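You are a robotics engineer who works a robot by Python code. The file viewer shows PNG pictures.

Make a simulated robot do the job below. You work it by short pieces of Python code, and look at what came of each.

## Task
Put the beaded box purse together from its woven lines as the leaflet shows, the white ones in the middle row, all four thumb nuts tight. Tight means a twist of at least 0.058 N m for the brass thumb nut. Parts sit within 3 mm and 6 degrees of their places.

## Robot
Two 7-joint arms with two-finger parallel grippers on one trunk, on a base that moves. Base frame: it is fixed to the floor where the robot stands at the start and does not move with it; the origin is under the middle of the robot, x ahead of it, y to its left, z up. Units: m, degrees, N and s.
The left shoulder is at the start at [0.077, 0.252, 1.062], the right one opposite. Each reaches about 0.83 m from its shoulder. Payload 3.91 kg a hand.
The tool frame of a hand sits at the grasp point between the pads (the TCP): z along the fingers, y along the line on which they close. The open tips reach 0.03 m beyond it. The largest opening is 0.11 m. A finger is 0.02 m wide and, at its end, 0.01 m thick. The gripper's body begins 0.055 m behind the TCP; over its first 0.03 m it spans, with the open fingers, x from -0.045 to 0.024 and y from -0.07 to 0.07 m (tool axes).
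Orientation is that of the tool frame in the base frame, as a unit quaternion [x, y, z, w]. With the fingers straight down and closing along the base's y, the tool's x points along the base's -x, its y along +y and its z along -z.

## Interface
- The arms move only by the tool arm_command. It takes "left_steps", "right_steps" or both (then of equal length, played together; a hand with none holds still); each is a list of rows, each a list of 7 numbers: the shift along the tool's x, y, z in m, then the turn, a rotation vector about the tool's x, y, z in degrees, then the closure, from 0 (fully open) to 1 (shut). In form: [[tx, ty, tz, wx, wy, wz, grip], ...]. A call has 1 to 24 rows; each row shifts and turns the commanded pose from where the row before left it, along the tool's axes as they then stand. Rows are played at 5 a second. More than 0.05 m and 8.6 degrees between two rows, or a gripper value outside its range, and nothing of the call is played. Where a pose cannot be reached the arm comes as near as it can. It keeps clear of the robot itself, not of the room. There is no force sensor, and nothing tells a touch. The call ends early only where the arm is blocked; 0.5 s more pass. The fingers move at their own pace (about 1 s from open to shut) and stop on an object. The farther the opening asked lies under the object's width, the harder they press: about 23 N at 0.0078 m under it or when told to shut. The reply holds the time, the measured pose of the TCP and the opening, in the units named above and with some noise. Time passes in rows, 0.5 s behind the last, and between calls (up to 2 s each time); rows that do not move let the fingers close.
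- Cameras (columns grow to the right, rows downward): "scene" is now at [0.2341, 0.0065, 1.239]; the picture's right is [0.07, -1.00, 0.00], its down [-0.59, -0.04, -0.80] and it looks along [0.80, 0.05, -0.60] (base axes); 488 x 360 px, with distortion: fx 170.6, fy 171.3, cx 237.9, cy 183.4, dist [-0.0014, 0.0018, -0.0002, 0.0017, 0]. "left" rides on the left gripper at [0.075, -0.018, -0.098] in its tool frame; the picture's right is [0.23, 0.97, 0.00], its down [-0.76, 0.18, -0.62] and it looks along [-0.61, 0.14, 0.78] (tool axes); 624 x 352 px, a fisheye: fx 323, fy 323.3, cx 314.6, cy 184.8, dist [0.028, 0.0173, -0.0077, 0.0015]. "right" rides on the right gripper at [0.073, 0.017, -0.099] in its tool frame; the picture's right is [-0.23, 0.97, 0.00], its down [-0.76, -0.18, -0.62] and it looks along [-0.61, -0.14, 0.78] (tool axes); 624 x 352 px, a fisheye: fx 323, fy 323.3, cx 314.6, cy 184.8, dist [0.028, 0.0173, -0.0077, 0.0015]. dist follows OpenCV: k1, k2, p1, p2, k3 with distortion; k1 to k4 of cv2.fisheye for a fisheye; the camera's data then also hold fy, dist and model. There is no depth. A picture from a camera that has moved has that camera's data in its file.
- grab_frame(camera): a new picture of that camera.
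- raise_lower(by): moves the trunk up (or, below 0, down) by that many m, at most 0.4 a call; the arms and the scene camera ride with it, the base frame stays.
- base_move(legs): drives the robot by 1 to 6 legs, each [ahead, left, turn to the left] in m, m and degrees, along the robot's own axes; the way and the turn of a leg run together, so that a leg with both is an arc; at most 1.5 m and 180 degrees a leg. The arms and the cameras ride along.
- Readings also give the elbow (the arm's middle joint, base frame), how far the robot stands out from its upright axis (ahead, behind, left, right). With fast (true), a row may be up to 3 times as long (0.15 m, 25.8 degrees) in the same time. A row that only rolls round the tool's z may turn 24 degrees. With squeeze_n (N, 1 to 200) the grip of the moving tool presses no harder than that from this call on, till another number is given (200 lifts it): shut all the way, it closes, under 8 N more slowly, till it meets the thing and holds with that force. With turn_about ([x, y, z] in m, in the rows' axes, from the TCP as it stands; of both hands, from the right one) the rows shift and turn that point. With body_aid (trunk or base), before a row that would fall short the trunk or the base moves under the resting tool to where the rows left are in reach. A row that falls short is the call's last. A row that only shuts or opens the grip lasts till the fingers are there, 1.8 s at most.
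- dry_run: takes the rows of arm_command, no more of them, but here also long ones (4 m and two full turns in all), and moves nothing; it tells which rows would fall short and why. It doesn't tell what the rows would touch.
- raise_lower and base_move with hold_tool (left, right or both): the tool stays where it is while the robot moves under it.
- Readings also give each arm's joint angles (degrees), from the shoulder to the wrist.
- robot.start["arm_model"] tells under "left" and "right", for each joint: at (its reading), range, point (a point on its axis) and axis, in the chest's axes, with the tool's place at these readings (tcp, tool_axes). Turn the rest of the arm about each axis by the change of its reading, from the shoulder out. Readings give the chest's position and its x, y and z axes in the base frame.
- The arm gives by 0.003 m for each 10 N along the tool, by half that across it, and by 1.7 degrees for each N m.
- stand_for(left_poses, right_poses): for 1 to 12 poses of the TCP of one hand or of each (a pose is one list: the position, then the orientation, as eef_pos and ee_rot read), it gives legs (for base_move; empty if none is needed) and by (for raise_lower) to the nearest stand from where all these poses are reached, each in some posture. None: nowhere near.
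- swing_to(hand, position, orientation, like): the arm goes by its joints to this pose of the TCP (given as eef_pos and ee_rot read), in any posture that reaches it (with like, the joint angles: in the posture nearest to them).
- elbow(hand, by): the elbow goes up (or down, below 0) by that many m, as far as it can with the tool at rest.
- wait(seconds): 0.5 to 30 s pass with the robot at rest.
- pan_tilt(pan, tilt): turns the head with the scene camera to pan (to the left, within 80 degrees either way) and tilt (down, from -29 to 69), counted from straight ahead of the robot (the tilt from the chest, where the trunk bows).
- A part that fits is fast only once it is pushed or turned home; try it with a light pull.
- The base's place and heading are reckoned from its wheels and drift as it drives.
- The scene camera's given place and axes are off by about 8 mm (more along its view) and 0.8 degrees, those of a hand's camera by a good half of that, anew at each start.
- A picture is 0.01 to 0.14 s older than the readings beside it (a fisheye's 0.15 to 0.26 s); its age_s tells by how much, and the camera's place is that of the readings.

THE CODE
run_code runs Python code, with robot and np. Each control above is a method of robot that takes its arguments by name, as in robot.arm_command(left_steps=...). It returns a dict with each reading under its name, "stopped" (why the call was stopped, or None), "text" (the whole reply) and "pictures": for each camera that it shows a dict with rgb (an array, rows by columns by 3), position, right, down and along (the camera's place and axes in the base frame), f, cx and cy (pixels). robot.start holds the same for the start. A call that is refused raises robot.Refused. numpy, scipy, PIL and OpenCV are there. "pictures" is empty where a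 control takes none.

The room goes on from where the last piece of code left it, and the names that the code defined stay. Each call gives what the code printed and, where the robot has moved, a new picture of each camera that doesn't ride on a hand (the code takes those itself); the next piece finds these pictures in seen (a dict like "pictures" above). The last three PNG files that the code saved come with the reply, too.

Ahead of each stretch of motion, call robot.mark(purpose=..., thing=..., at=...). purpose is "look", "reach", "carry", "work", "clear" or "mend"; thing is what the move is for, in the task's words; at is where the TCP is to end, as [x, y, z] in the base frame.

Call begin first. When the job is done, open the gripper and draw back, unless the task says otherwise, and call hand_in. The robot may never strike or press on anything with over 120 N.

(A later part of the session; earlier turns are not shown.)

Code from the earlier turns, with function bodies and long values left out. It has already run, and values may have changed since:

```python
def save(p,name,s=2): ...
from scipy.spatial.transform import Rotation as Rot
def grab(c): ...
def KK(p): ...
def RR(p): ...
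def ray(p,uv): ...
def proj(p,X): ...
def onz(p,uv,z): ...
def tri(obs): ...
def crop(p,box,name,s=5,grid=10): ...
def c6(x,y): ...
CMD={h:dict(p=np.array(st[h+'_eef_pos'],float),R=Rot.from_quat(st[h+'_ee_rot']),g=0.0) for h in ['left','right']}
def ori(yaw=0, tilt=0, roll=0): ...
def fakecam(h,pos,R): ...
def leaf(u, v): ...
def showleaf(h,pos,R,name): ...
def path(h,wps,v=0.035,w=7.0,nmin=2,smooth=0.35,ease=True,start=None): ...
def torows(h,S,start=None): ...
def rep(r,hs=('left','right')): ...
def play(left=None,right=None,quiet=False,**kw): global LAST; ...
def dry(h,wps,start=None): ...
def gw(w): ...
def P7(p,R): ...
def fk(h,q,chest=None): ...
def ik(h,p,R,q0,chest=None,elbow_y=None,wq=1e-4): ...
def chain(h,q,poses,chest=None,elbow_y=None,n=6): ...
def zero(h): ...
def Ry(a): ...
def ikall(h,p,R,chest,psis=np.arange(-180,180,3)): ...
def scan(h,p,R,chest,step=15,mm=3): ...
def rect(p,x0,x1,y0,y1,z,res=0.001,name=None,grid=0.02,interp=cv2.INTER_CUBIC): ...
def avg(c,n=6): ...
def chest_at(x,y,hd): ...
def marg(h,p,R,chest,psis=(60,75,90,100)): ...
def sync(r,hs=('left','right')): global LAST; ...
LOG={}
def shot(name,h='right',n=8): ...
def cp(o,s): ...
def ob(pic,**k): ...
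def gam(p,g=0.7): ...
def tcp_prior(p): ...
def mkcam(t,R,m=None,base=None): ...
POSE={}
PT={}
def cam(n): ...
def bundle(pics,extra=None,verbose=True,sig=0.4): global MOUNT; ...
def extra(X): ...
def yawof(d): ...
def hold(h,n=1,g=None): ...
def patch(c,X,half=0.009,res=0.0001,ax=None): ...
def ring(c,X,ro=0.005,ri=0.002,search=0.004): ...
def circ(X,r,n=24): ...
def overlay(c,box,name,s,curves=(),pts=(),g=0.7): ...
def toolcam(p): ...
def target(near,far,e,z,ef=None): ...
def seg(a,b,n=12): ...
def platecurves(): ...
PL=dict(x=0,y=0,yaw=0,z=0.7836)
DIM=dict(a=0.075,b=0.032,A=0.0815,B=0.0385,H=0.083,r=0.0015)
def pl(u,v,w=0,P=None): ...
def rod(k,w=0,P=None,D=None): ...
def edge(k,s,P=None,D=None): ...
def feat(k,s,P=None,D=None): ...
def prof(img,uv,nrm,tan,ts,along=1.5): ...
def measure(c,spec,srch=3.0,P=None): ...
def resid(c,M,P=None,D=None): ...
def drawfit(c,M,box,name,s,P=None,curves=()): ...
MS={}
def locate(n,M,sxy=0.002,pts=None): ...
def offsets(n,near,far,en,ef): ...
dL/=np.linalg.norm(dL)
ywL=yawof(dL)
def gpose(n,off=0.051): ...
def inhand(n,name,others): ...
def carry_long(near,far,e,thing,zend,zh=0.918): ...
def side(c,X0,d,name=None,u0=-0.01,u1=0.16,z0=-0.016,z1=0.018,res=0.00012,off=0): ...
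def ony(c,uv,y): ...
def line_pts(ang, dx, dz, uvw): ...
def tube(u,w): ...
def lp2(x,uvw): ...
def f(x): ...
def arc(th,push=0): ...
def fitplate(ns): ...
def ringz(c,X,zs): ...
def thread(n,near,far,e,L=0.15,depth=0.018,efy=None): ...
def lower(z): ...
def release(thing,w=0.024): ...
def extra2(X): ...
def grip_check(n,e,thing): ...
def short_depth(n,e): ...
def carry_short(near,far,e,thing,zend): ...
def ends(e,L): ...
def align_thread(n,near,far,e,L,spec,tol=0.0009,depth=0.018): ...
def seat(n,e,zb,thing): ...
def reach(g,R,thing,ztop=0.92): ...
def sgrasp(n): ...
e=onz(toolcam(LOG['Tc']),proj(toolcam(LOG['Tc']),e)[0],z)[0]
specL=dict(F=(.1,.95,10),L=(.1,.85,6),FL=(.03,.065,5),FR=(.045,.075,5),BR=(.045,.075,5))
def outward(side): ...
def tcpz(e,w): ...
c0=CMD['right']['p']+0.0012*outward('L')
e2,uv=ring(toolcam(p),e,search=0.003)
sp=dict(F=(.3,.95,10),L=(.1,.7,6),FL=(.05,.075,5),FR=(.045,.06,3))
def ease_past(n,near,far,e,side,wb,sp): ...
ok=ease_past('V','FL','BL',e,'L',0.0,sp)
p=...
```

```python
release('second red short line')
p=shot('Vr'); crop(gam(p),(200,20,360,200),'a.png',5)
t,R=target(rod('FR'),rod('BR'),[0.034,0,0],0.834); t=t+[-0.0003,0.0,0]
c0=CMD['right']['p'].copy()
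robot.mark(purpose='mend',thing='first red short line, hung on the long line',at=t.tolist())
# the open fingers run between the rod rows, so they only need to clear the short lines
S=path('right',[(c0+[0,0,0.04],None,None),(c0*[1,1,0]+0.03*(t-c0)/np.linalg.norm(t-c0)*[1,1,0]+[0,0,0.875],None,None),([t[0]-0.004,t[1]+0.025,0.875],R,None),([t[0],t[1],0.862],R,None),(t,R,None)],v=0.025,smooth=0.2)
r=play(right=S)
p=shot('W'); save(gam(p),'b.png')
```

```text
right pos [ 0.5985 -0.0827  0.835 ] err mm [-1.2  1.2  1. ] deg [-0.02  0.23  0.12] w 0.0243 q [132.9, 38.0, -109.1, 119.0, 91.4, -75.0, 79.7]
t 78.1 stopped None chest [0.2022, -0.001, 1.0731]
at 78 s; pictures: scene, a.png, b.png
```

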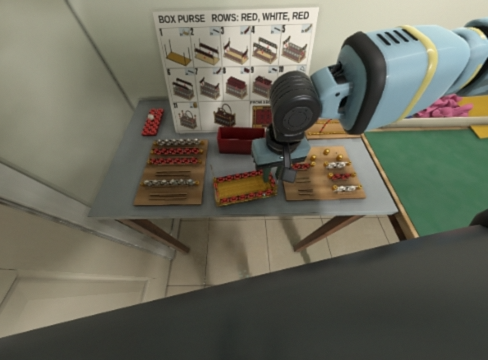

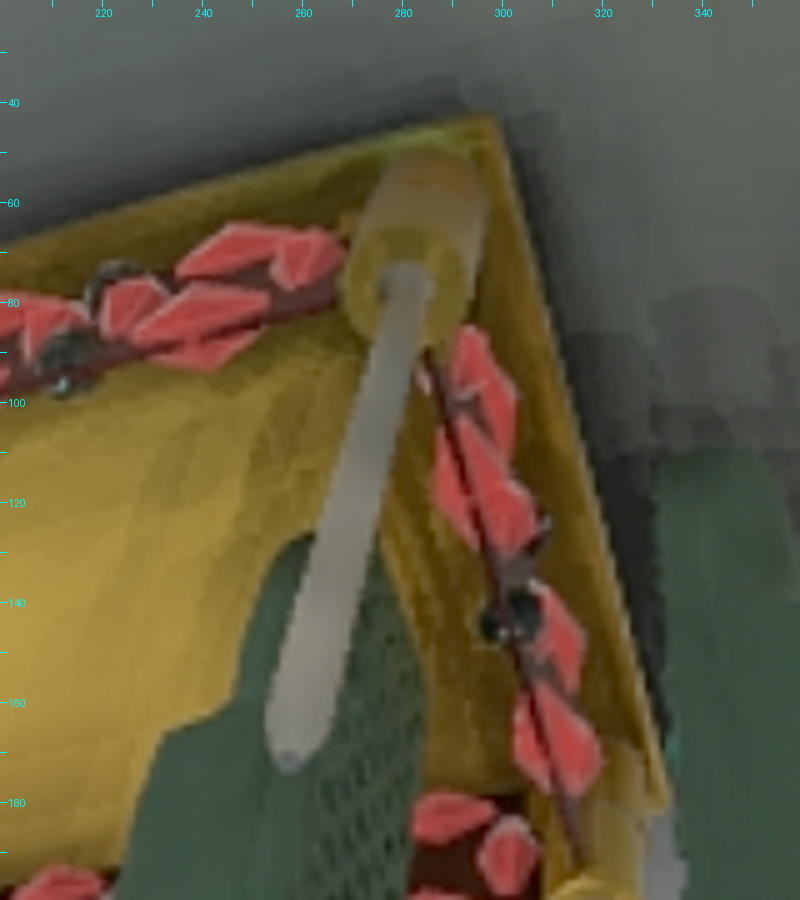

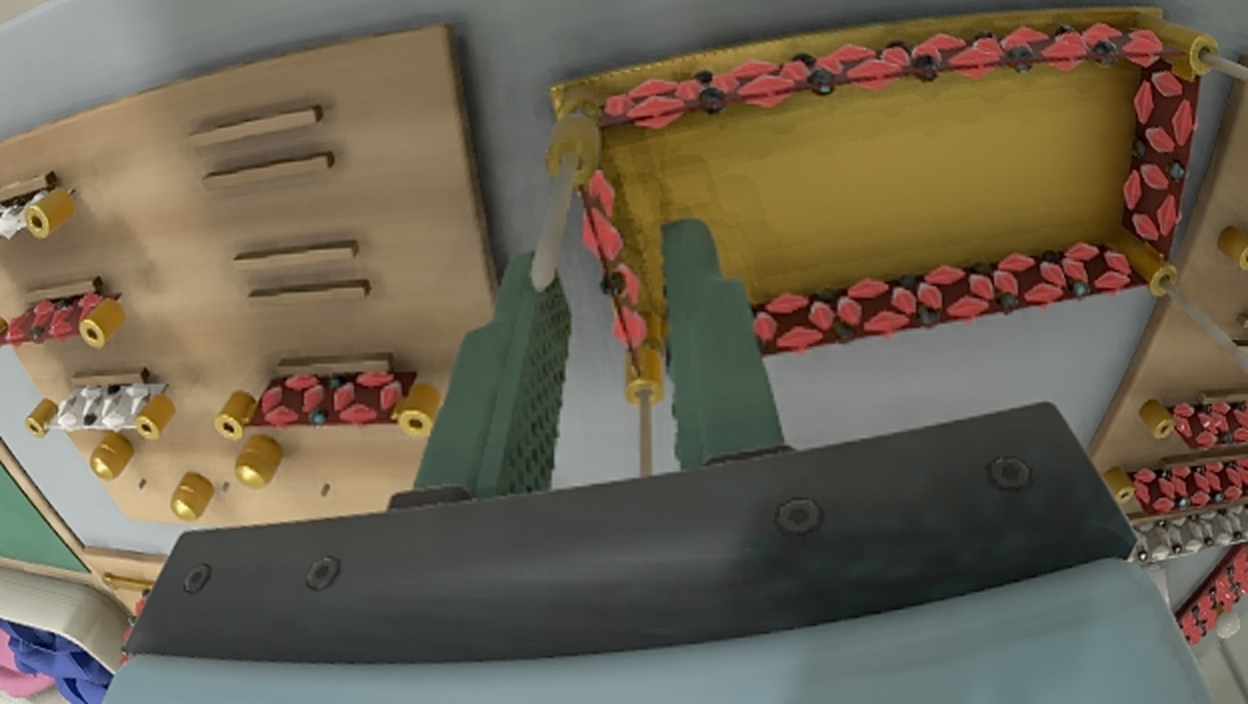

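```python
spW=dict(F=(.05,.9,10),FR=(.045,.075,5),BR=(.04,.07,5),BL=(.035,.06,4))
MS['W']=measure(cam('W'),spW,4); fitplate(['W']); MS['W']=measure(cam('W'),spW,2); locate('W',MS['W'])
t,R=POSE['W']; print('rods in hand',R.inv().apply(rod('FR',0.036)-t),R.inv().apply(rod('BR',0.036)-t))
Y,uv=ring(cam('W'),rod('FR',0.0355),search=0.002); print(Y-rod('FR',0.0355))
r=play(right=hold('right',1,1.0)); p=shot('W2')
c0=CMD['right']['p'].copy(); o=outward('R'); lat=(rod('FR')+rod('BR'))/2-t; lat=(lat@o)*o
w1=c0+lat+0.0015*o+[0,0,0.0008]; w2=w1+[0,0,-0.0058]
r=play(right=hold('right',1)+path('right',[(w1,None,None),(w2,None,None)],v=0.002,smooth=0.1))
p=shot('W3'); crop(gam(LOG['W2']),(240,30,370,220),'a.png',5); crop(gam(p),(240,30,370,220),'b.png',5)
MS['W3']=measure(cam('W3'),spW,4); locate('W3',MS['W3'])
```

```text
plate [ 0.584  -0.0097 99.481 ] rms 1.5591249197356372
W pose-cmd mm [-1.22  1.38  0.71] deg [ 0.12  0.1  -0.02] yaw sd 0.08 res {'BL': (0.01, 3), 'BR': (0.37, 2), 'F': (-0.04, 10), 'FR': (-0.04, 3)}
rods in hand [ 0.0342 -0.0009  0.0152] [-0.0298 -0.0008  0.0151]
[0.001  0.0014 0.    ]
right pos [ 0.5984 -0.0826  0.835 ] err mm [-1.3  1.3  1. ] deg [-0.02  0.23  0.12] w 0.0062 q [132.8, 38.0, -109.1, 119.0, 91.4, -75.0, 79.7]
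t 78.8 stopped None chest [0.2021, -0.001, 1.0731]
right pos [ 0.5995 -0.0858  0.8346] err mm [-0.5  0.3  5.6] deg [0.09 0.35 0.12] w 0.0062 q [132.6, 38.4, -109.0, 118.8, 91.4, -75.0, 79.1]
t 80.4 stopped None chest [0.2014, -0.0011, 1.0728]
W3 pose-cmd mm [-1.41  2.14  4.8 ] deg [ 0.32  0.09 -0.06] yaw sd 0.1 res {'BL': (0.49, 3), 'BR': (-0.13, 5), 'F': (-0.34, 10)}
at 80 s; pictures: scene, a.png, b.png
```

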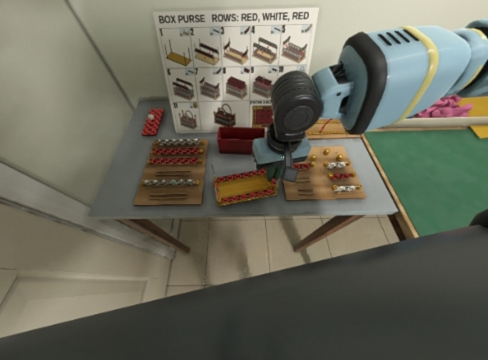

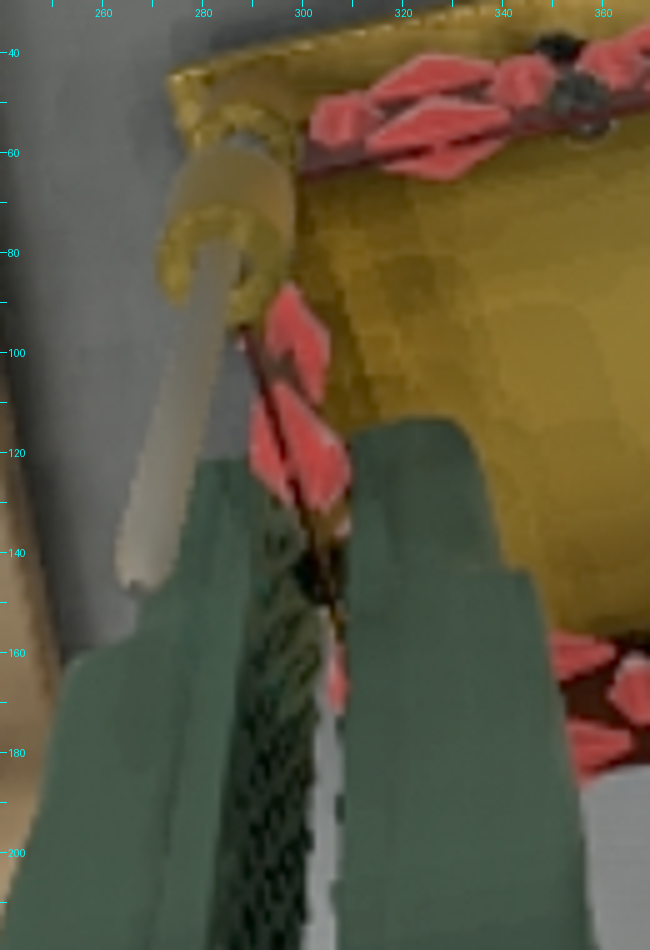

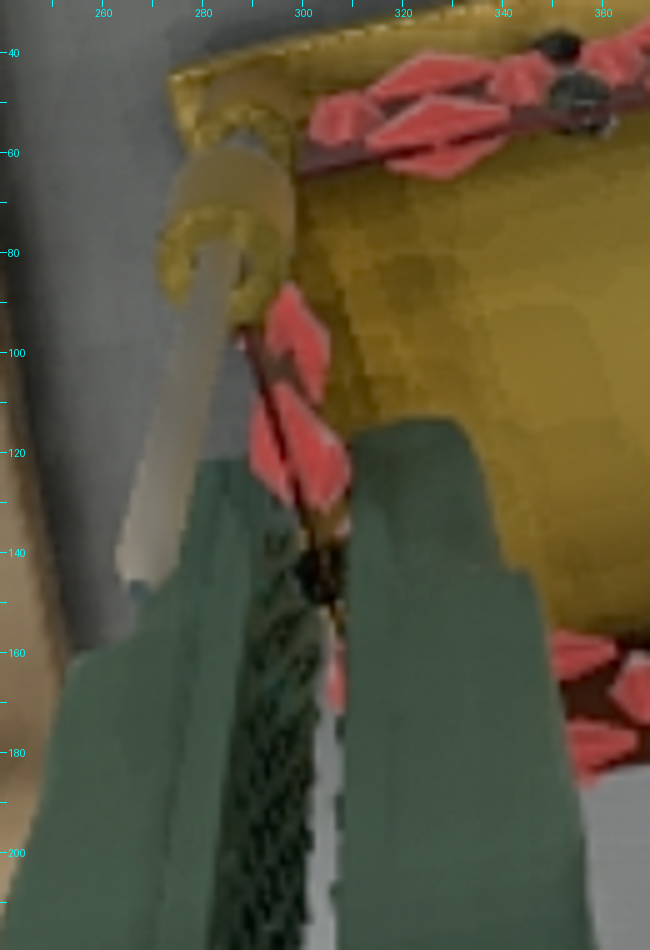

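```python
c0=CMD['right']['p']+[0,0,0.0045]; R0_=CMD['right']['R']; piv=np.array([0.0342,0,0.021]); Pw=c0+R0_.apply(piv)
yw0=yawof(R0_.apply([-1,0,0]))
wps=[(c0,None,None)]
for a in (2.7,5.4):
    R=ori(yw0,a); wps.append((Pw-R.apply(piv)+[0,0,0.0005*a/2.7],R,None))
robot.mark(purpose='mend',thing='first red short line, cocked on its rods',at=wps[-1][0].tolist())
r=play(right=path('right',wps,v=0.003,w=1.5,smooth=0.1))
p=shot('W4'); crop(gam(p),(240,20,370,220),'a.png',5); save(gam(p),'b.png')
MS['W4']=measure(cam('W4'),spW,6); drawfit(cam('W4'),MS['W4'],(240,0,624,220),'c.png',3)
```

```text
right pos [ 0.5975 -0.086   0.8391] err mm [-0.4  0.5  1.5] deg [0.21 0.24 0.26] w 0.0062 q [133.6, 39.4, -109.3, 123.2, 85.5, -74.4, 83.9]
t 82.1 stopped None chest [0.2019, -0.0013, 1.0727]
at 82 s; pictures: scene, a.png, b.png, c.png
```

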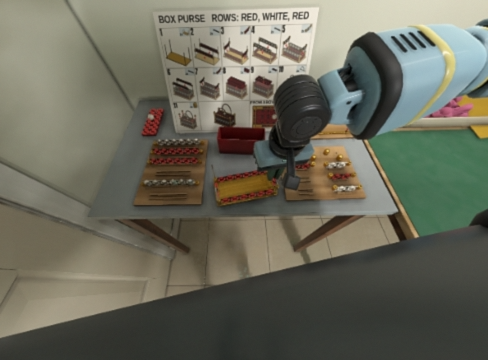

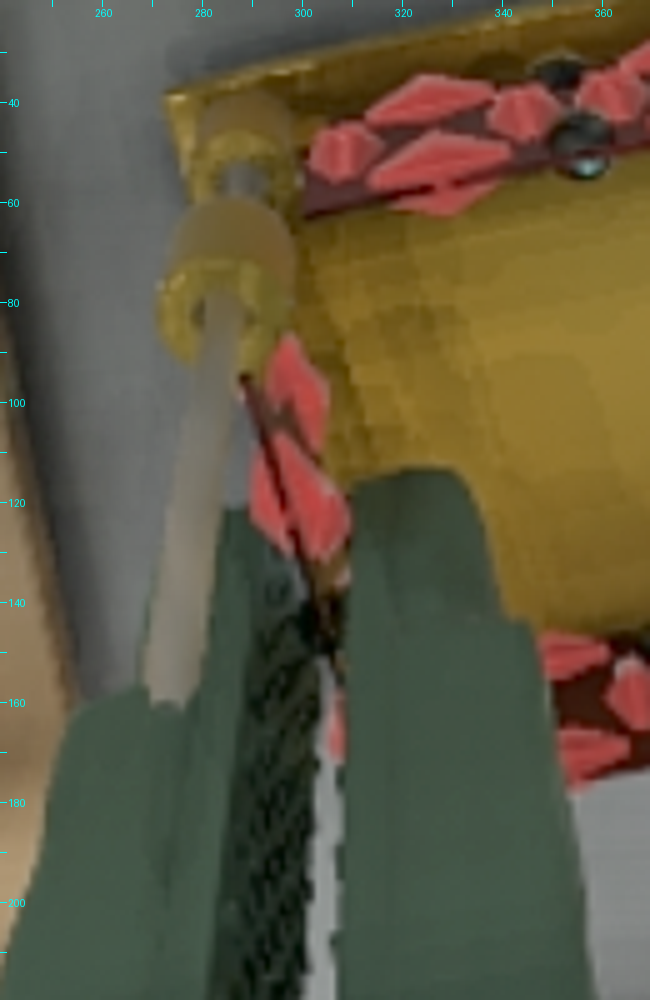

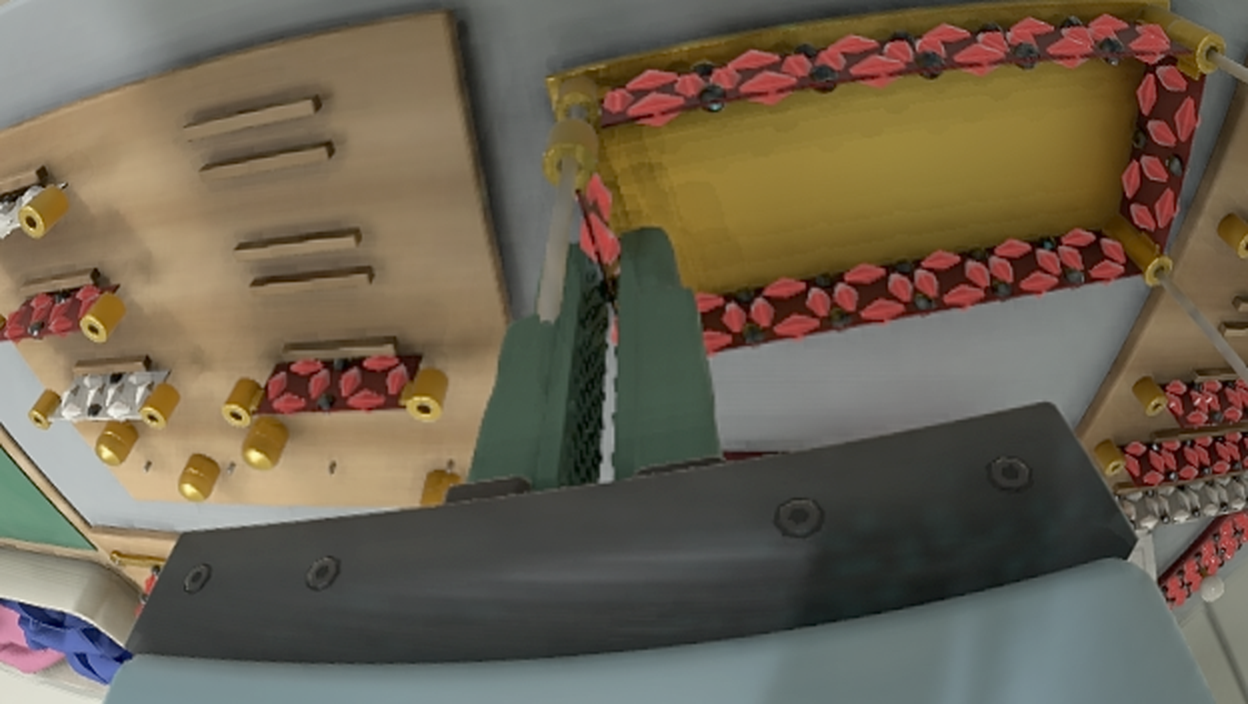

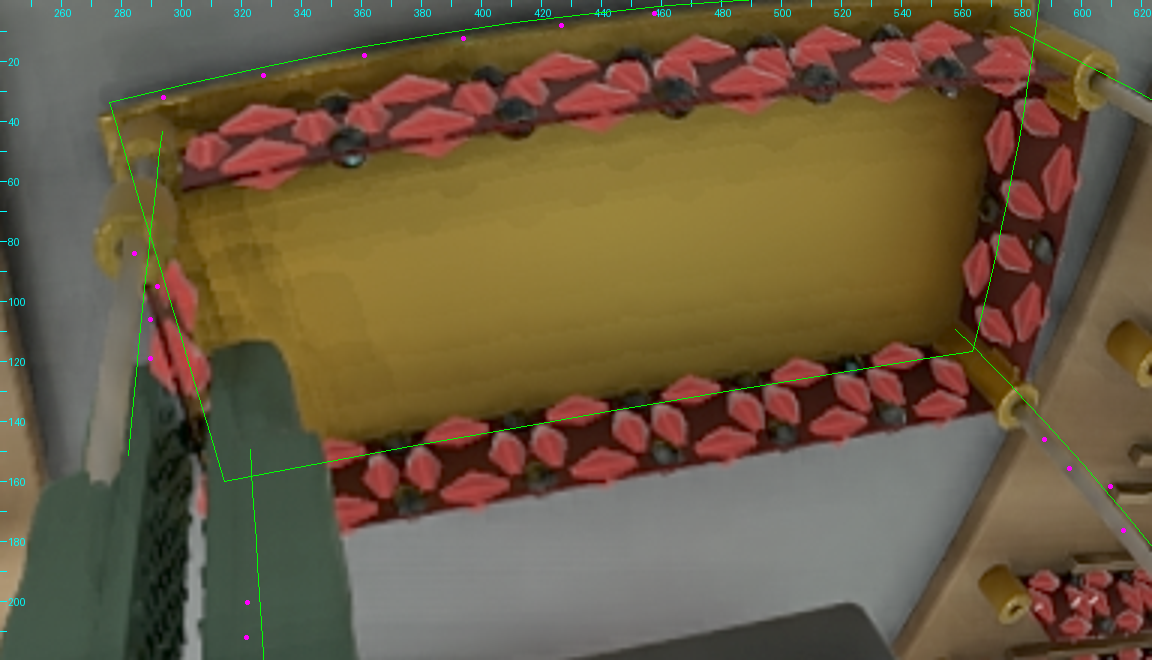

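```python
PL['x']+=0.0015; PL['y']-=0.0018
spW=dict(F=(.05,.7,9),FR=(.045,.07,5),BL=(.035,.06,4))
for s_ in (4,2):
    MS['W4']=measure(cam('W4'),spW,s_); fitplate(['W4'])
locate('W4',MS['W4']); t,R=POSE['W4']
Y,uv=ring(cam('W4'),rod('FR',0.037),search=0.002); print('eyelet-rod',np.round((Y-rod('FR',0.037))*1e3,2))
c0=CMD['right']['p'].copy(); o=outward('R')
w1=c0+0.0010*o; w2=w1+[0,0,-0.0065]
r=play(right=path('right',[(w1,None,None),(w2,None,None)],v=0.0025,smooth=0.1))
p=shot('W5'); dz=tcp_prior(p)[0][2]*1.5-1.5*w2[2]; print('dz',dz)
if dz<0.0025:
    r=play(right=path('right',[(w2+[0,0,-0.0065],None,None)],v=0.004)); p=shot('W6')
crop(gam(p),(240,20,370,220),'a.png',5)
```

```text
plate [ 0.5856 -0.0119 99.6372] rms 0.4512628105626783
plate [ 0.5856 -0.0119 99.6368] rms 0.4633202688872373
W4 pose-cmd mm [0.16 0.51 0.99] deg [0.08 0.2  0.15] yaw sd 0.09 res {'BL': (0.03, 4), 'F': (-0.01, 8), 'FR': (-0.03, 5)}
eyelet-rod [ 1.1 -0.4  0. ]
right pos [ 0.5973 -0.0864  0.8318] err mm [-0.8  1.1  0.7] deg [0.22 0.24 0.14] w 0.0062 q [132.8, 39.4, -109.6, 123.2, 84.4, -74.0, 84.1]
t 83.5 stopped None chest [0.2019, -0.0013, 1.0727]
dz 7.384373008556544e-05
right pos [ 0.5979 -0.087   0.827 ] err mm [-0.2  0.5  2.4] deg [0.34 0.13 0.27] w 0.0062 q [132.1, 39.5, -110.0, 123.2, 83.5, -73.5, 84.2]
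t 84.5 stopped None chest [0.2022, -0.0024, 1.0722]
at 84 s; pictures: scene, a.png
```

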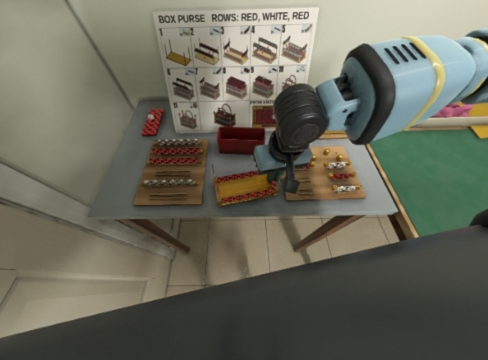

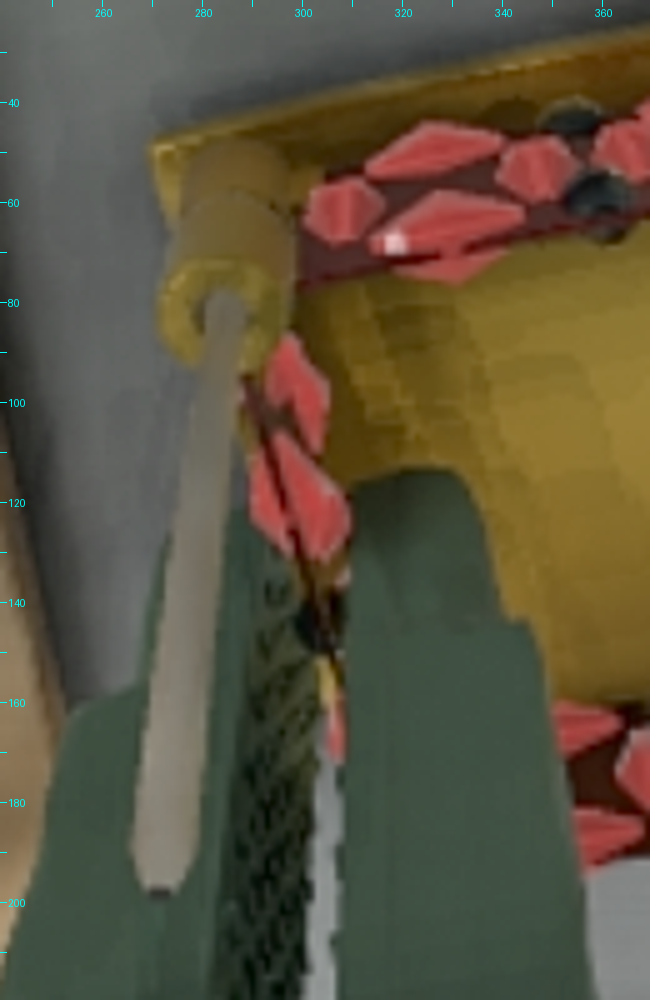

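```python
MS['W6']=measure(cam('W6'),spW,4); fitplate(['W6'])
release('first red short line')
def lgrasp(n):
    g=PT[n]+0.0542*dL+[0.0002,0,0]; g[2]=0.8245; return g
reach(lgrasp('L2n'),ori(ywL),'first white long line')
shot('X0'); e=inhand('X0','L2n',['L4n','L5n'])
e=grip_check('X',e,'first white long line')
save(gam(LOG['Xc']),'b.png')
```

```text
plate [ 0.5856 -0.013  99.3707] rms 0.36924981852132627
right pos [0.5989 0.1733 0.826 ] err mm [-1.7 -0.4  1.5] deg [0.   0.   0.07] w 0.0238 q [125.0, -5.8, -101.9, 76.1, 95.6, -78.7, 2.3]
t 88.9 stopped None chest [0.2019, -0.0025, 1.0727]
X0 pose-cmd mm [-0.89 -0.43  0.15] deg [0.07 0.05 0.08] yaw sd 0.12 res {}
  pts [[-0.0, -0.1], [0.2, -0.0], [-0.1, 0.0]]
eyelet top in hand [ 0.0538 -0.0006  0.0282]
open: eyelet in hand [ 0.0538 -0.0006  0.0282]
width 0.0064
right pos [0.6005 0.1755 0.844 ] err mm [-0.1  1.8  1.5] deg [0.   0.   0.07] w 0.0064 q [126.4, -5.6, -100.3, 76.2, 96.6, -80.5, 2.1]
t 91.0 stopped None chest [0.202, -0.0026, 1.0727]
shut [ 0.0538 -0.0001  0.0282] lifted [ 0.0538 -0.0003  0.0282] shift px [-0.5023  0.1337] iou 0.0
at 91 s; pictures: scene, b.png
```

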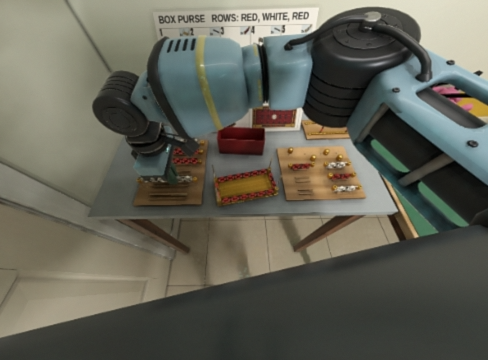

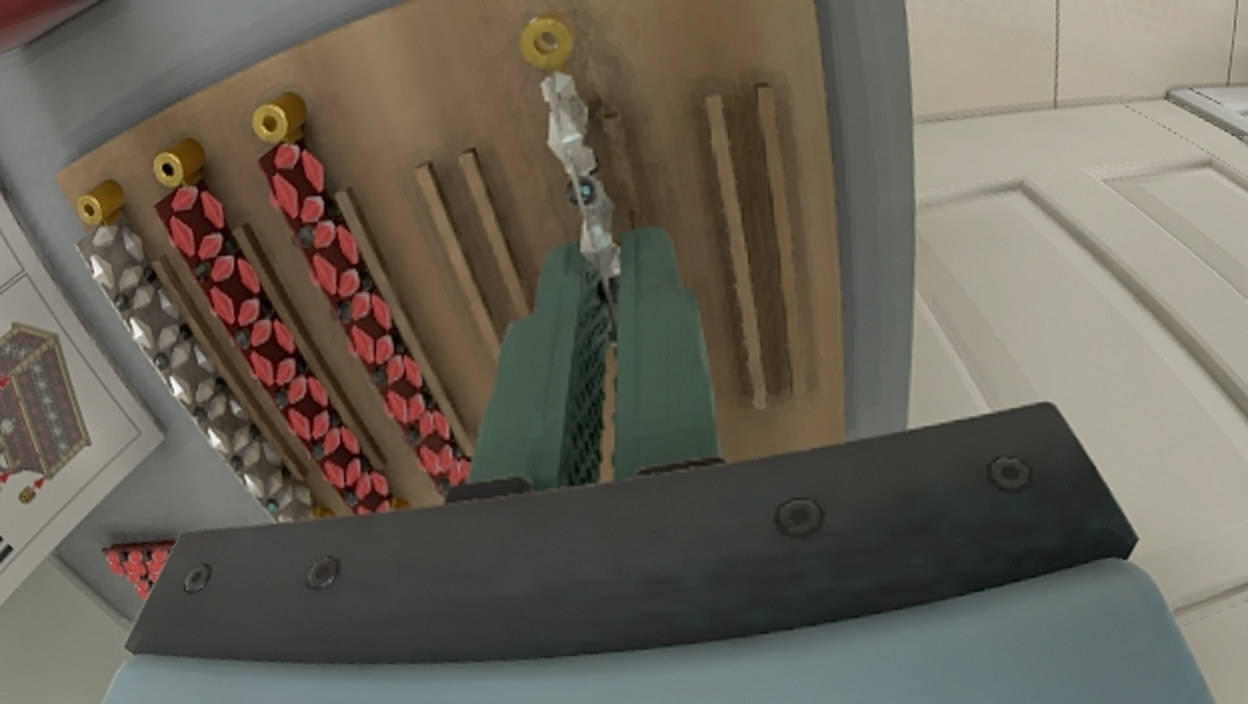

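```python
def carry_long(near,far,e,thing,zend):
    zh=PL['z']+DIM['H']+e[2]+0.012+0.011
    t,R=target(rod(near),rod(far),e*[1,0,1],zh); c0=CMD['right']['p'].copy(); t=t+[-0.0004,0,0]
    robot.mark(purpose='carry',thing=thing,at=[t[0],t[1],zend])
    S=path('right',[([c0[0],c0[1],0.885],None,None),([c0[0],c0[1]-0.012,0.922],None,None),([t[0]+0.1*(c0[0]-t[0]),t[1]+0.04,0.927],R,None),(t,R,None)],v=0.028)
    return play(right=S)
carry_long('FR','FL',e,'first white long line',0.848)
p=shot('Y'); e2,uv=ring(toolcam(p),e,search=0.003); print(e2-e)
spF=dict(F=(.1,.52,9),BR=(.035,.075,7),FR=(.040,.056,4),R=(.6,.95,4))
for s_ in (4,2): MS['Y']=measure(cam('Y'),spF,s_); locate('Y',MS['Y'])
drawfit(cam('Y'),MS['Y'],(140,0,350,180),'a.png',6)
```

```text
right pos [ 0.5581 -0.0385  0.919 ] err mm [1.  0.6 1.2] deg [ 0.25 -0.06 -0.29] w 0.0064 q [137.2, 32.0, -95.8, 121.7, 101.4, -85.1, -0.7]
t 93.8 stopped None chest [0.2024, -0.0014, 1.0678]
[ 0.0003 -0.0006  0.    ]
Y pose-cmd mm [1.09 0.22 0.96] deg [ 0.15 -0.07 -0.56] yaw sd 0.09 res {'BR': (-0.01, 7), 'F': (0.02, 9), 'FR': (0.03, 3), 'R': (0.3, 4)}
Y pose-cmd mm [1.08 0.24 0.97] deg [ 0.15 -0.07 -0.58] yaw sd 0.08 res {'BR': (0.0, 7), 'F': (-0.0, 9), 'FR': (-0.02, 4), 'R': (0.3, 4)}
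at 94 s; pictures: scene, a.png
```

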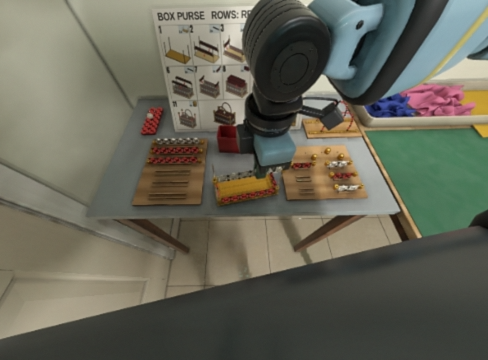

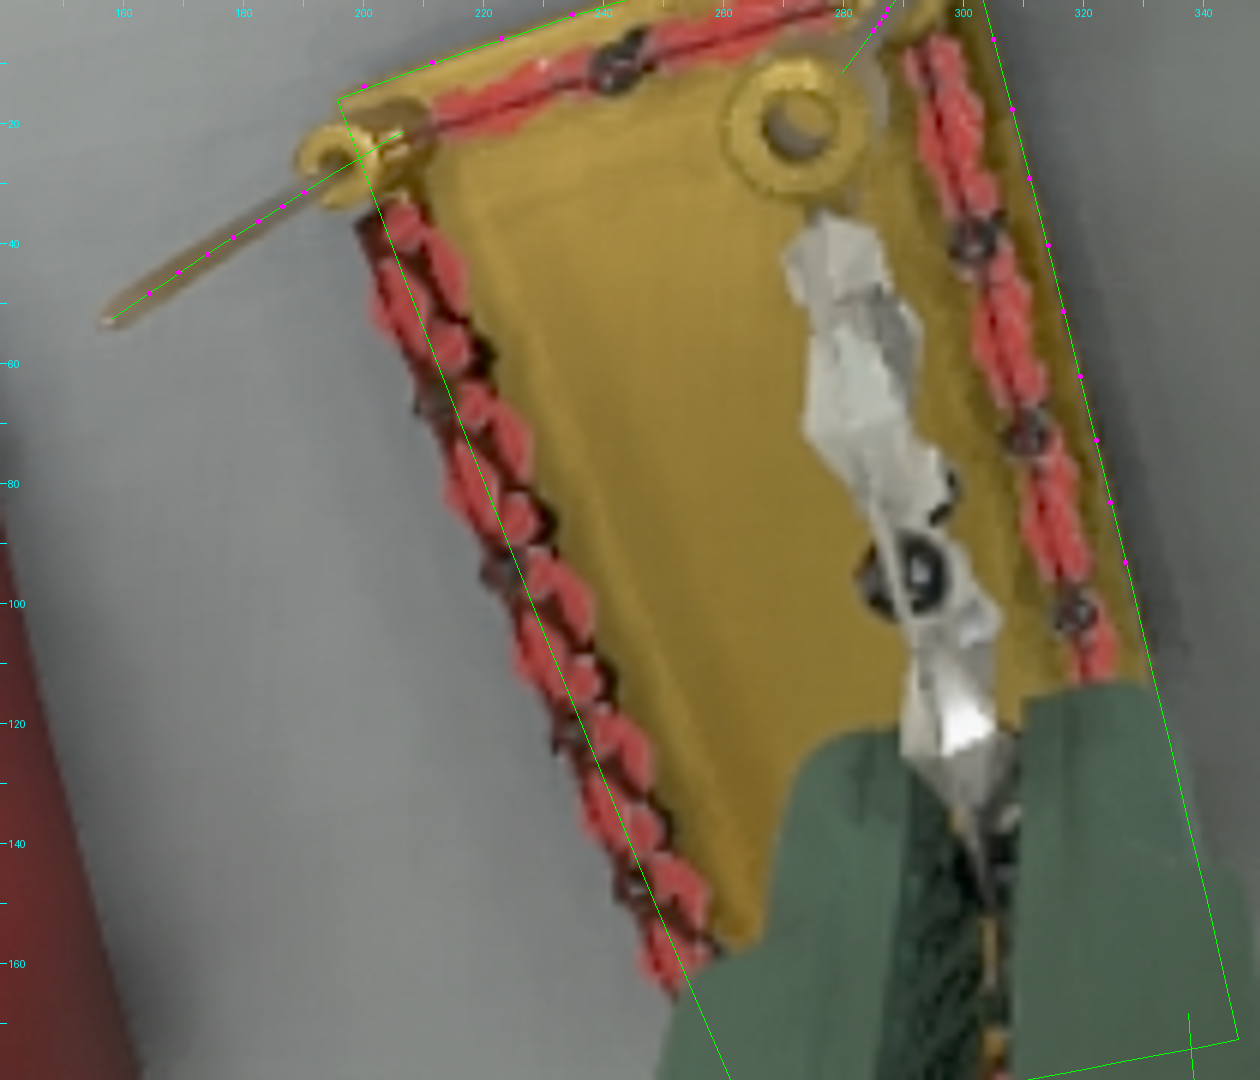

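```python
p=align_thread('Y','FR','FL',e,0.15,spF)
crop(gam(p),(200,0,350,180),'a.png',5); Sc=avg('scene',3); crop(gam(Sc),(195,135,305,215),'b.png',8)
```

```text
Y pose-cmd mm [1.1  0.25 0.97] deg [ 0.15 -0.07 -0.59] yaw sd 0.08 res {'BR': (0.0, 7), 'F': (0.02, 9), 'FR': (0.0, 4), 'R': (0.3, 4)}
Y pose-cmd mm [1.1  0.26 0.97] deg [ 0.15 -0.07 -0.6 ] yaw sd 0.08 res {'BR': (-0.0, 7), 'F': (0.0, 9), 'FR': (-0.02, 4), 'R': (0.3, 4)}
rod-eyelet mm: near [ -0.52  -0.32 -11.84] far [ -1.57  -0.49 -12.2 ]
correction mm [-0.89 -0.39  0.  ] yaw 0.41
Y+ pose-cmd mm [ 0.67 -0.78  1.36] deg [ 0.12 -0.08 -0.6 ] yaw sd 0.09 res {'BR': (0.0, 7), 'F': (0.0, 9), 'FR': (0.11, 4), 'R': (0.27, 4)}
Y+ pose-cmd mm [ 0.73 -0.94  1.33] deg [ 0.12 -0.06 -0.41] yaw sd 0.1 res {'BR': (-0.01, 7), 'F': (-0.0, 9), 'FR': (0.14, 4), 'R': (0.23, 4)}
rod-eyelet mm: near [ 0.2   1.19 -5.38] far [ 0.67  1.27 -5.67]
correction mm [0.37 1.22 0.  ] yaw -0.18
Y++ pose-cmd mm [ 0.59 -1.88  0.9 ] deg [ 0.09 -0.05 -0.32] yaw sd 0.09 res {'BR': (-0.0, 7), 'F': (-0.04, 9), 'FR': (0.1, 4), 'R': (0.35, 4)}
Y++ pose-cmd mm [ 0.52 -1.74  0.92] deg [ 0.07 -0.09 -0.43] yaw sd 0.09 res {'BR': (-0.03, 7), 'F': (-0.04, 9), 'FR': (0.06, 4), 'R': (0.36, 4)}
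rod-eyelet mm: near [ 0.21  0.84 -4.65] far [ 0.16  0.83 -4.78]
correction mm [0.19 0.84 0.  ] yaw 0.02
right pos [ 0.557  -0.0378  0.8904] err mm [ 0.3 -0.4  1.6] deg [ 0.09 -0.07  0.04] w 0.0064 q [134.0, 31.6, -97.8, 122.4, 97.2, -83.2, -0.1]
t 96.8 stopped None chest [0.2025, -0.0014, 1.0679]
eyelet moved in hand mm [ 0.2 -0.1  0. ]
scene pos sd mm [0. 0. 0.] img sd 0.5392759246031622
at 97 s; pictures: scene, a.png, b.png
```

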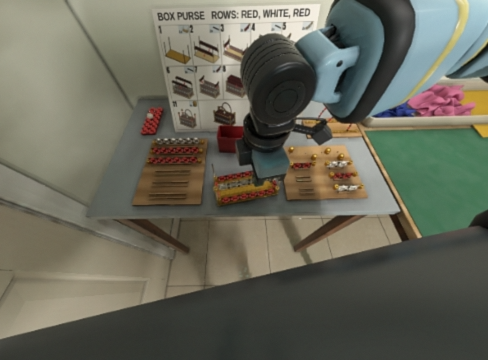

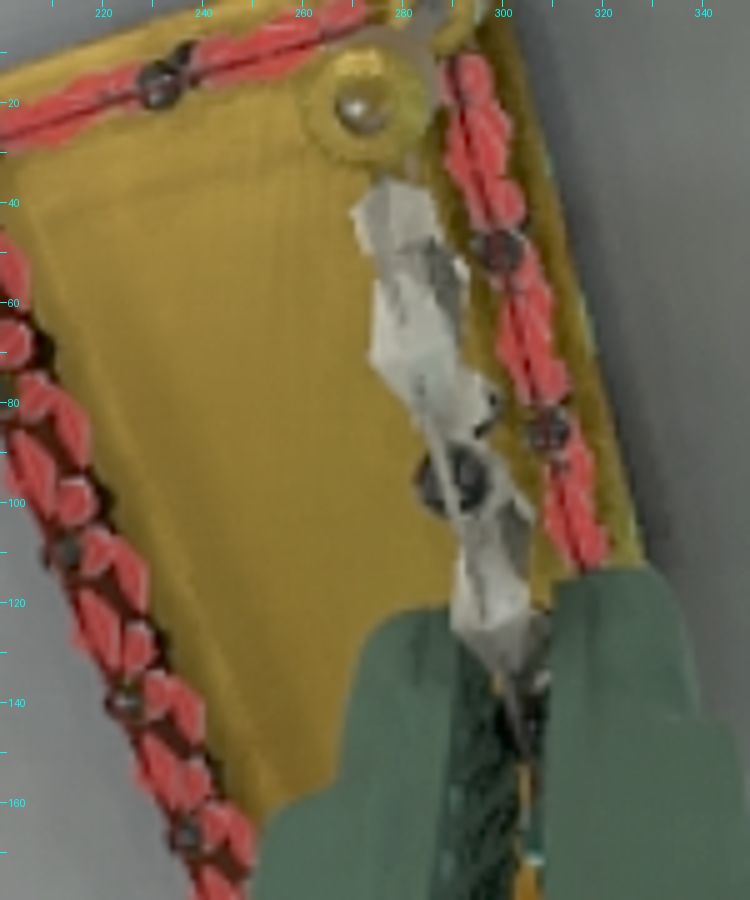

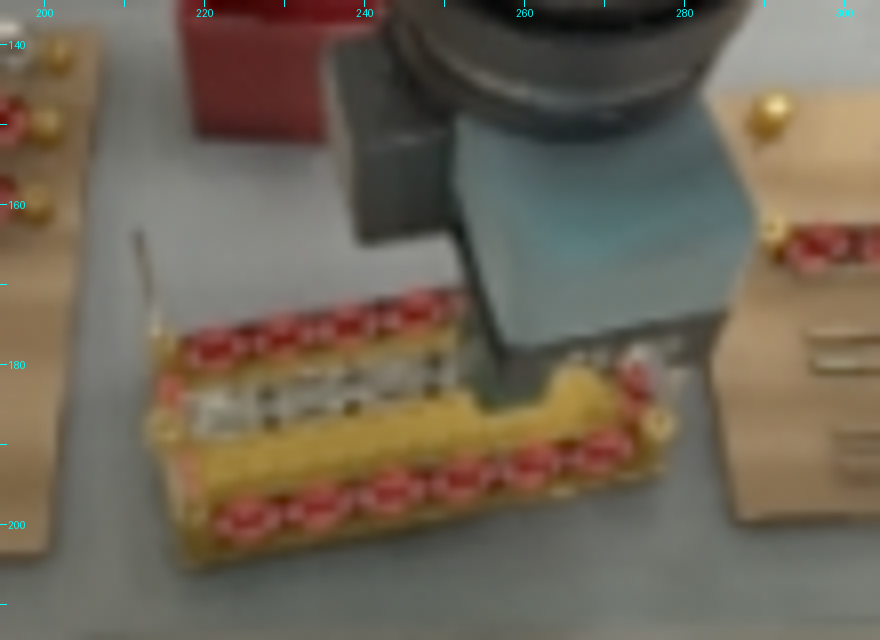

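```python
print('leaf corner',tri([(cam('B'),(90,191)),(cam('H'),(104,231)),(cam('Xc'),(81.5,220))]))
print('11',tri([(cam('B'),(18.5,236.5)),(cam('H'),(10,301.5))]))
print('knob fig',tri([(cam('A'),(52.3,44.2)),(cam('I'),(27.5,15.5)),(cam('J'),(55,116)),(cam('P'),(49.5,236))]))
def seat(n,e,w,thing,sp=None):
    z=tcpz(e,w+0.0006); r=lower(z); p=shot(n); e2,uv=ring(toolcam(p),e,search=0.003); dz=(tcp_prior(p)[0][2]-z)*1.5
    print('dz mm',round(dz*1e3,1),'eyelet moved in hand mm',np.round((e2-e)*1e3,1))
    assert dz<0.0035
    if sp:
        for s_ in (4,2): MS[n]=measure(cam(n),sp,s_); fitplate([n])
    release(thing); return p
p=seat('Z',e,0.024,'first white long line',dict(F=(.1,.35,7),BR=(.03,.06,6),FR=(.05,.075,5)))
crop(gam(shot('Zr')),(100,0,400,240),'a.png',4)
g=lgrasp('L6n'); dry('right',[([0.56,-0.03,0.92],None,None),([g[0],g[1],0.92],ori(ywL),None),(g,None,None)])
```

```text
leaf corner (array([0.7997, 0.2079, 0.7878]), [array([-0.1,  0.6]), array([0.2, 1.8]), array([-0.1, -2.3])])
11 (array([0.8512, 0.1965, 0.8556]), [array([0.2, 0.1]), array([-0.4, -0.1])])
knob fig (array([ 0.8223, -0.1186,  0.8193]), [array([ 0.1, -0.6]), array([-0.7,  0.5]), array([-1.1,  0.1]), array([ 1.3, -0. ])])
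right pos [ 0.5568 -0.0381  0.8484] err mm [ 0.1 -0.7  0. ] deg [ 0.18 -0.15  0.04] w 0.0064 q [130.4, 31.3, -101.6, 122.6, 91.5, -79.9, 0.7]
t 98.3 stopped None chest [0.2027, -0.0013, 1.0679]
dz mm 0.4 eyelet moved in hand mm [0.1 0.1 0. ]
plate [ 0.586  -0.0127 98.465 ] rms 0.600285867502365
plate [ 0.5864 -0.0128 98.0088] rms 0.5822899134185678
right hand would fall short: row 2, 3 (row 2: the arm would meet the robot's body; short by 0.019 m and 1.0 degrees; no clear posture reaches the last pose from here; it does with the base 0.1 m ahead and 0.0 to the left; it does with the tool turned by [10.0, -11.0, 0.0] degrees about the base axes; with body_aid the robot looks for a place from which the rows are in reach)
at 99 s; pictures: scene, a.png
```

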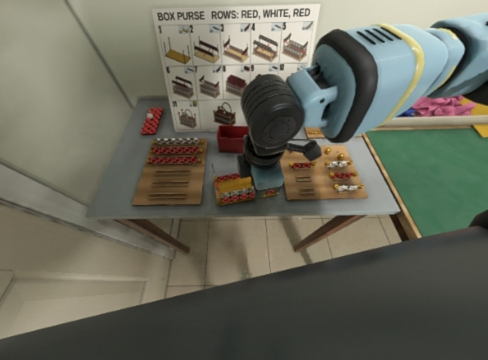

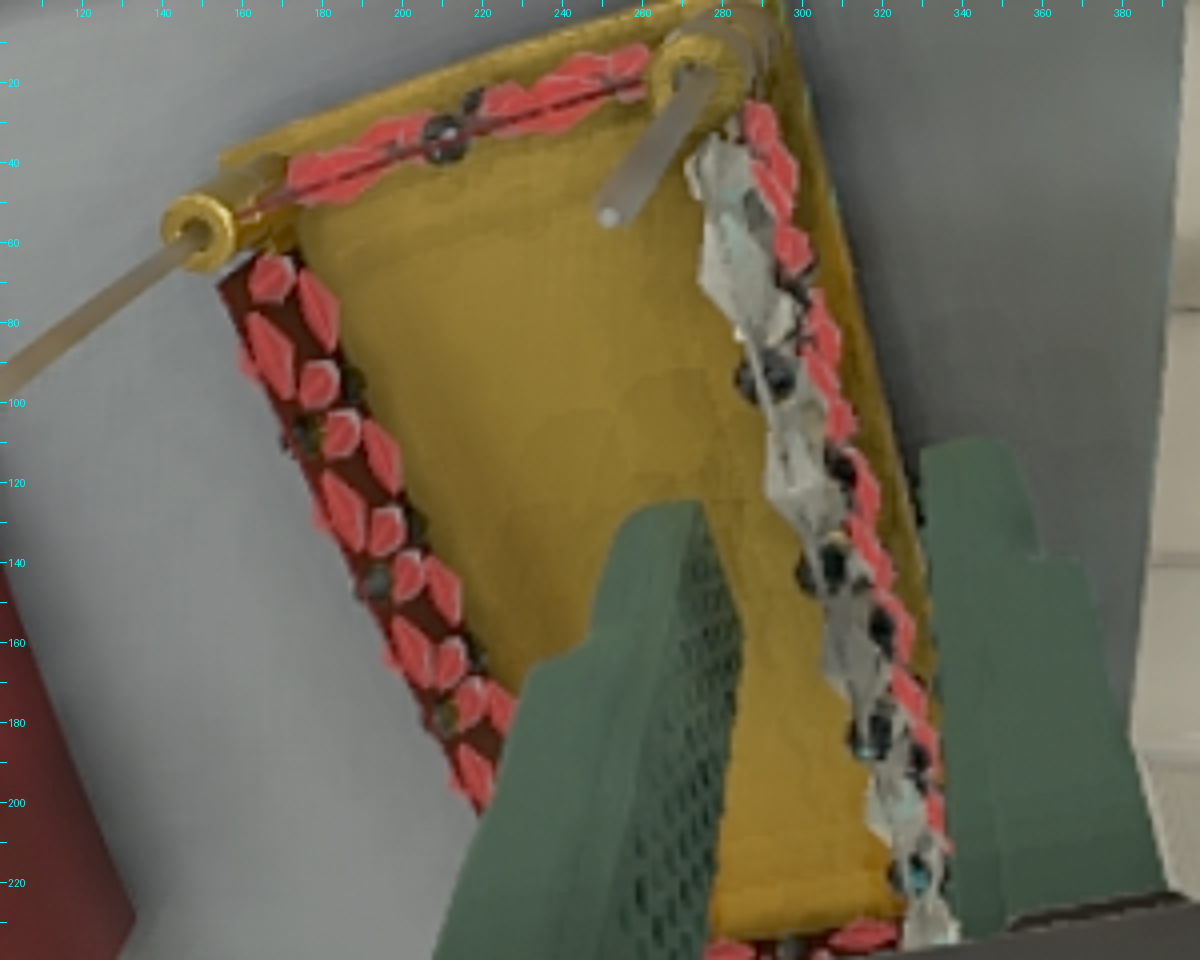

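```python
PL.update(x=0.5857,y=-0.0127,yaw=99.8)
for s_ in (3,1.5):
    MS['Zr']=measure(cam('Zr'),dict(F=(.36,.5,5),BR=(.03,.06,6),FR=(.05,.075,5),R=(.3,.7,4)),s_); fitplate(['Zr'])
for n in ('L6n','L5n','L4n'):
    g=lgrasp(n)
    for tl in (0,6,9,12):
        print(n,tl,end=' '); r=dry('right',[([0.56,-0.03,0.92],None,None),([g[0],g[1]-0.03,0.92],ori(ywL,tl),None),([g[0],g[1],0.90],None,None),(g,None,None),([g[0],g[1]-0.01,0.925],None,None)])
        if 'every' in r['text']: break
```

```text
plate [  0.5847  -0.0138 100.1247] rms 1.9848288404590149
plate [  0.5846  -0.0141 100.2148] rms 0.1334112869646442
L6n 0 right hand would fall short: row 3, 4, 5 (row 3: the arm would meet the robot's body; short by 0.026 m and 0.0 degrees; no clear posture reaches the last pose from here; it does with the base 0.1 m ahead and 0.0 to the left; it does with the tool turned by [10.0, -11.0, 0.0] degrees about the base axes; with body_aid the robot looks for a place from which the rows are in reach)
L6n 6 every row is in reach
L5n 0 every row is in reach
L4n 0 every row is in reach
at 99 s; pictures: scene
```

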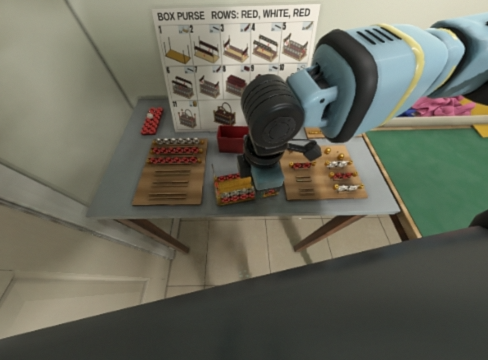

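```python
TILT=Rot.identity()
def toolcam(p): return mkcam(np.zeros(3),TILT,base=p)
def Rv(R): return R*TILT.inv()
def target(near,far,e,z):
    dd=np.array(far)-np.array(near); R=ori(yawof(dd)); t=np.array(near)-R.apply([e[0],e[1],0]); t[2]=z; return t,R*TILT
def offsets(n,near,far,en,ef):
    t,R=POSE[n]; R=Rv(R); a=t+R.apply(en); b=t+R.apply(ef); ra,rb=rod(near,DIM['H']),rod(far,DIM['H'])
    dy=(yawof(rb-ra)-yawof(b-a)+180)%360-180; Rz=Rot.from_euler('z',dy,degrees=True)
    m=(a+b)/2; t2=(ra+rb)/2+Rz.apply(t-m); dt=t2-t; dt[2]=0
    print('rod-eyelet mm: near',np.round((ra-a)*1e3,2),'far',np.round((rb-b)*1e3,2),'corr',np.round(dt*1e3,2)[:2],'yaw',round(dy,2)); return dt,Rz
def inhand(n,name,others):
    c=cam(n); pts=[]
    for k in others+[name]:
        uv=proj(c,PT[k])[0]
        if 12<uv[1]<200 and 15<uv[0]<600: Y,uv=ring(c,PT[k]); pts.append((PT[k],uv,0.4))
    t,R=locate(n,[],pts=pts); e=Rv(R).inv().apply(PT[name]-t); print('eyelet top in hand',e); return e
def align_thread(n,near,far,e,L,spec,tol=0.0011,depth=0.018):
    en,ef=ends(e,L)
    for it in range(3):
        MS[n]=measure(cam(n),spec,4 if it==0 else 2.5); locate(n,MS[n]); MS[n]=measure(cam(n),spec,srch=1.6); locate(n,MS[n])
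        dt,Rz=offsets(n,near,far,en,ef); err=np.linalg.norm(dt)+Rz.magnitude()*L/2
        assert err<0.005
        if err<tol*(1+0.4*it) or it==2: break
        c0=CMD['right']['p']+dt; gap=(POSE[n][0]+Rv(POSE[n][1]).apply(en))[2]-PL['z']-DIM['H']; c0[2]-=max(0,gap-0.0045)
        play(right=path('right',[(c0,Rz*CMD['right']['R'],None)],v=0.006),quiet=True)
        prev=n; n=n+'+'; shot(n); POSE[n]=(POSE[prev][0]+c0-LOG[prev]['cmd']['p'],Rz*POSE[prev][1])
    c0=CMD['right']['p']+dt; R=Rz*CMD['right']['R']; zt=PL['z']+DIM['H']+en[2]-depth
    r=play(right=path('right',[(c0+[0,0,-0.002],R,None),([c0[0],c0[1],zt],R,None)],v=0.006,smooth=0.1))
    p=shot(n+'t'); e2,uv=ring(toolcam(p),e,search=0.003); print('eyelet moved in hand mm',np.round((e2-e)*1e3,1))
    return p
TILT=ori(0).inv()*ori(0,8)
g=PT['L6n']+0.0520*dL+[0.0004,0,0]; g[2]=0.825
reach(g,ori(ywL,8),'second white long line')
shot('X1'); e=inhand('X1','L6n',['L5n','L4n'])
save(gam(LOG['X1']),'a.png')
```

```text
right pos [0.7504 0.1671 0.8261] err mm [ 1.5 -0.6  1.1] deg [ 0.11 -0.06  0.06] w 0.0244 q [119.3, -11.0, -96.9, 37.1, 97.4, -77.0, -31.3]
t 102.4 stopped None chest [0.2028, -0.0039, 1.0757]
X1 pose-cmd mm [ 1.5  -0.67  0.27] deg [ 0.05 -0.07  0.09] yaw sd 0.58 res {}
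  pts [[-0.0, -0.0]]
eyelet top in hand [0.0514 0.002  0.0288]
at 102 s; pictures: scene, a.png
```

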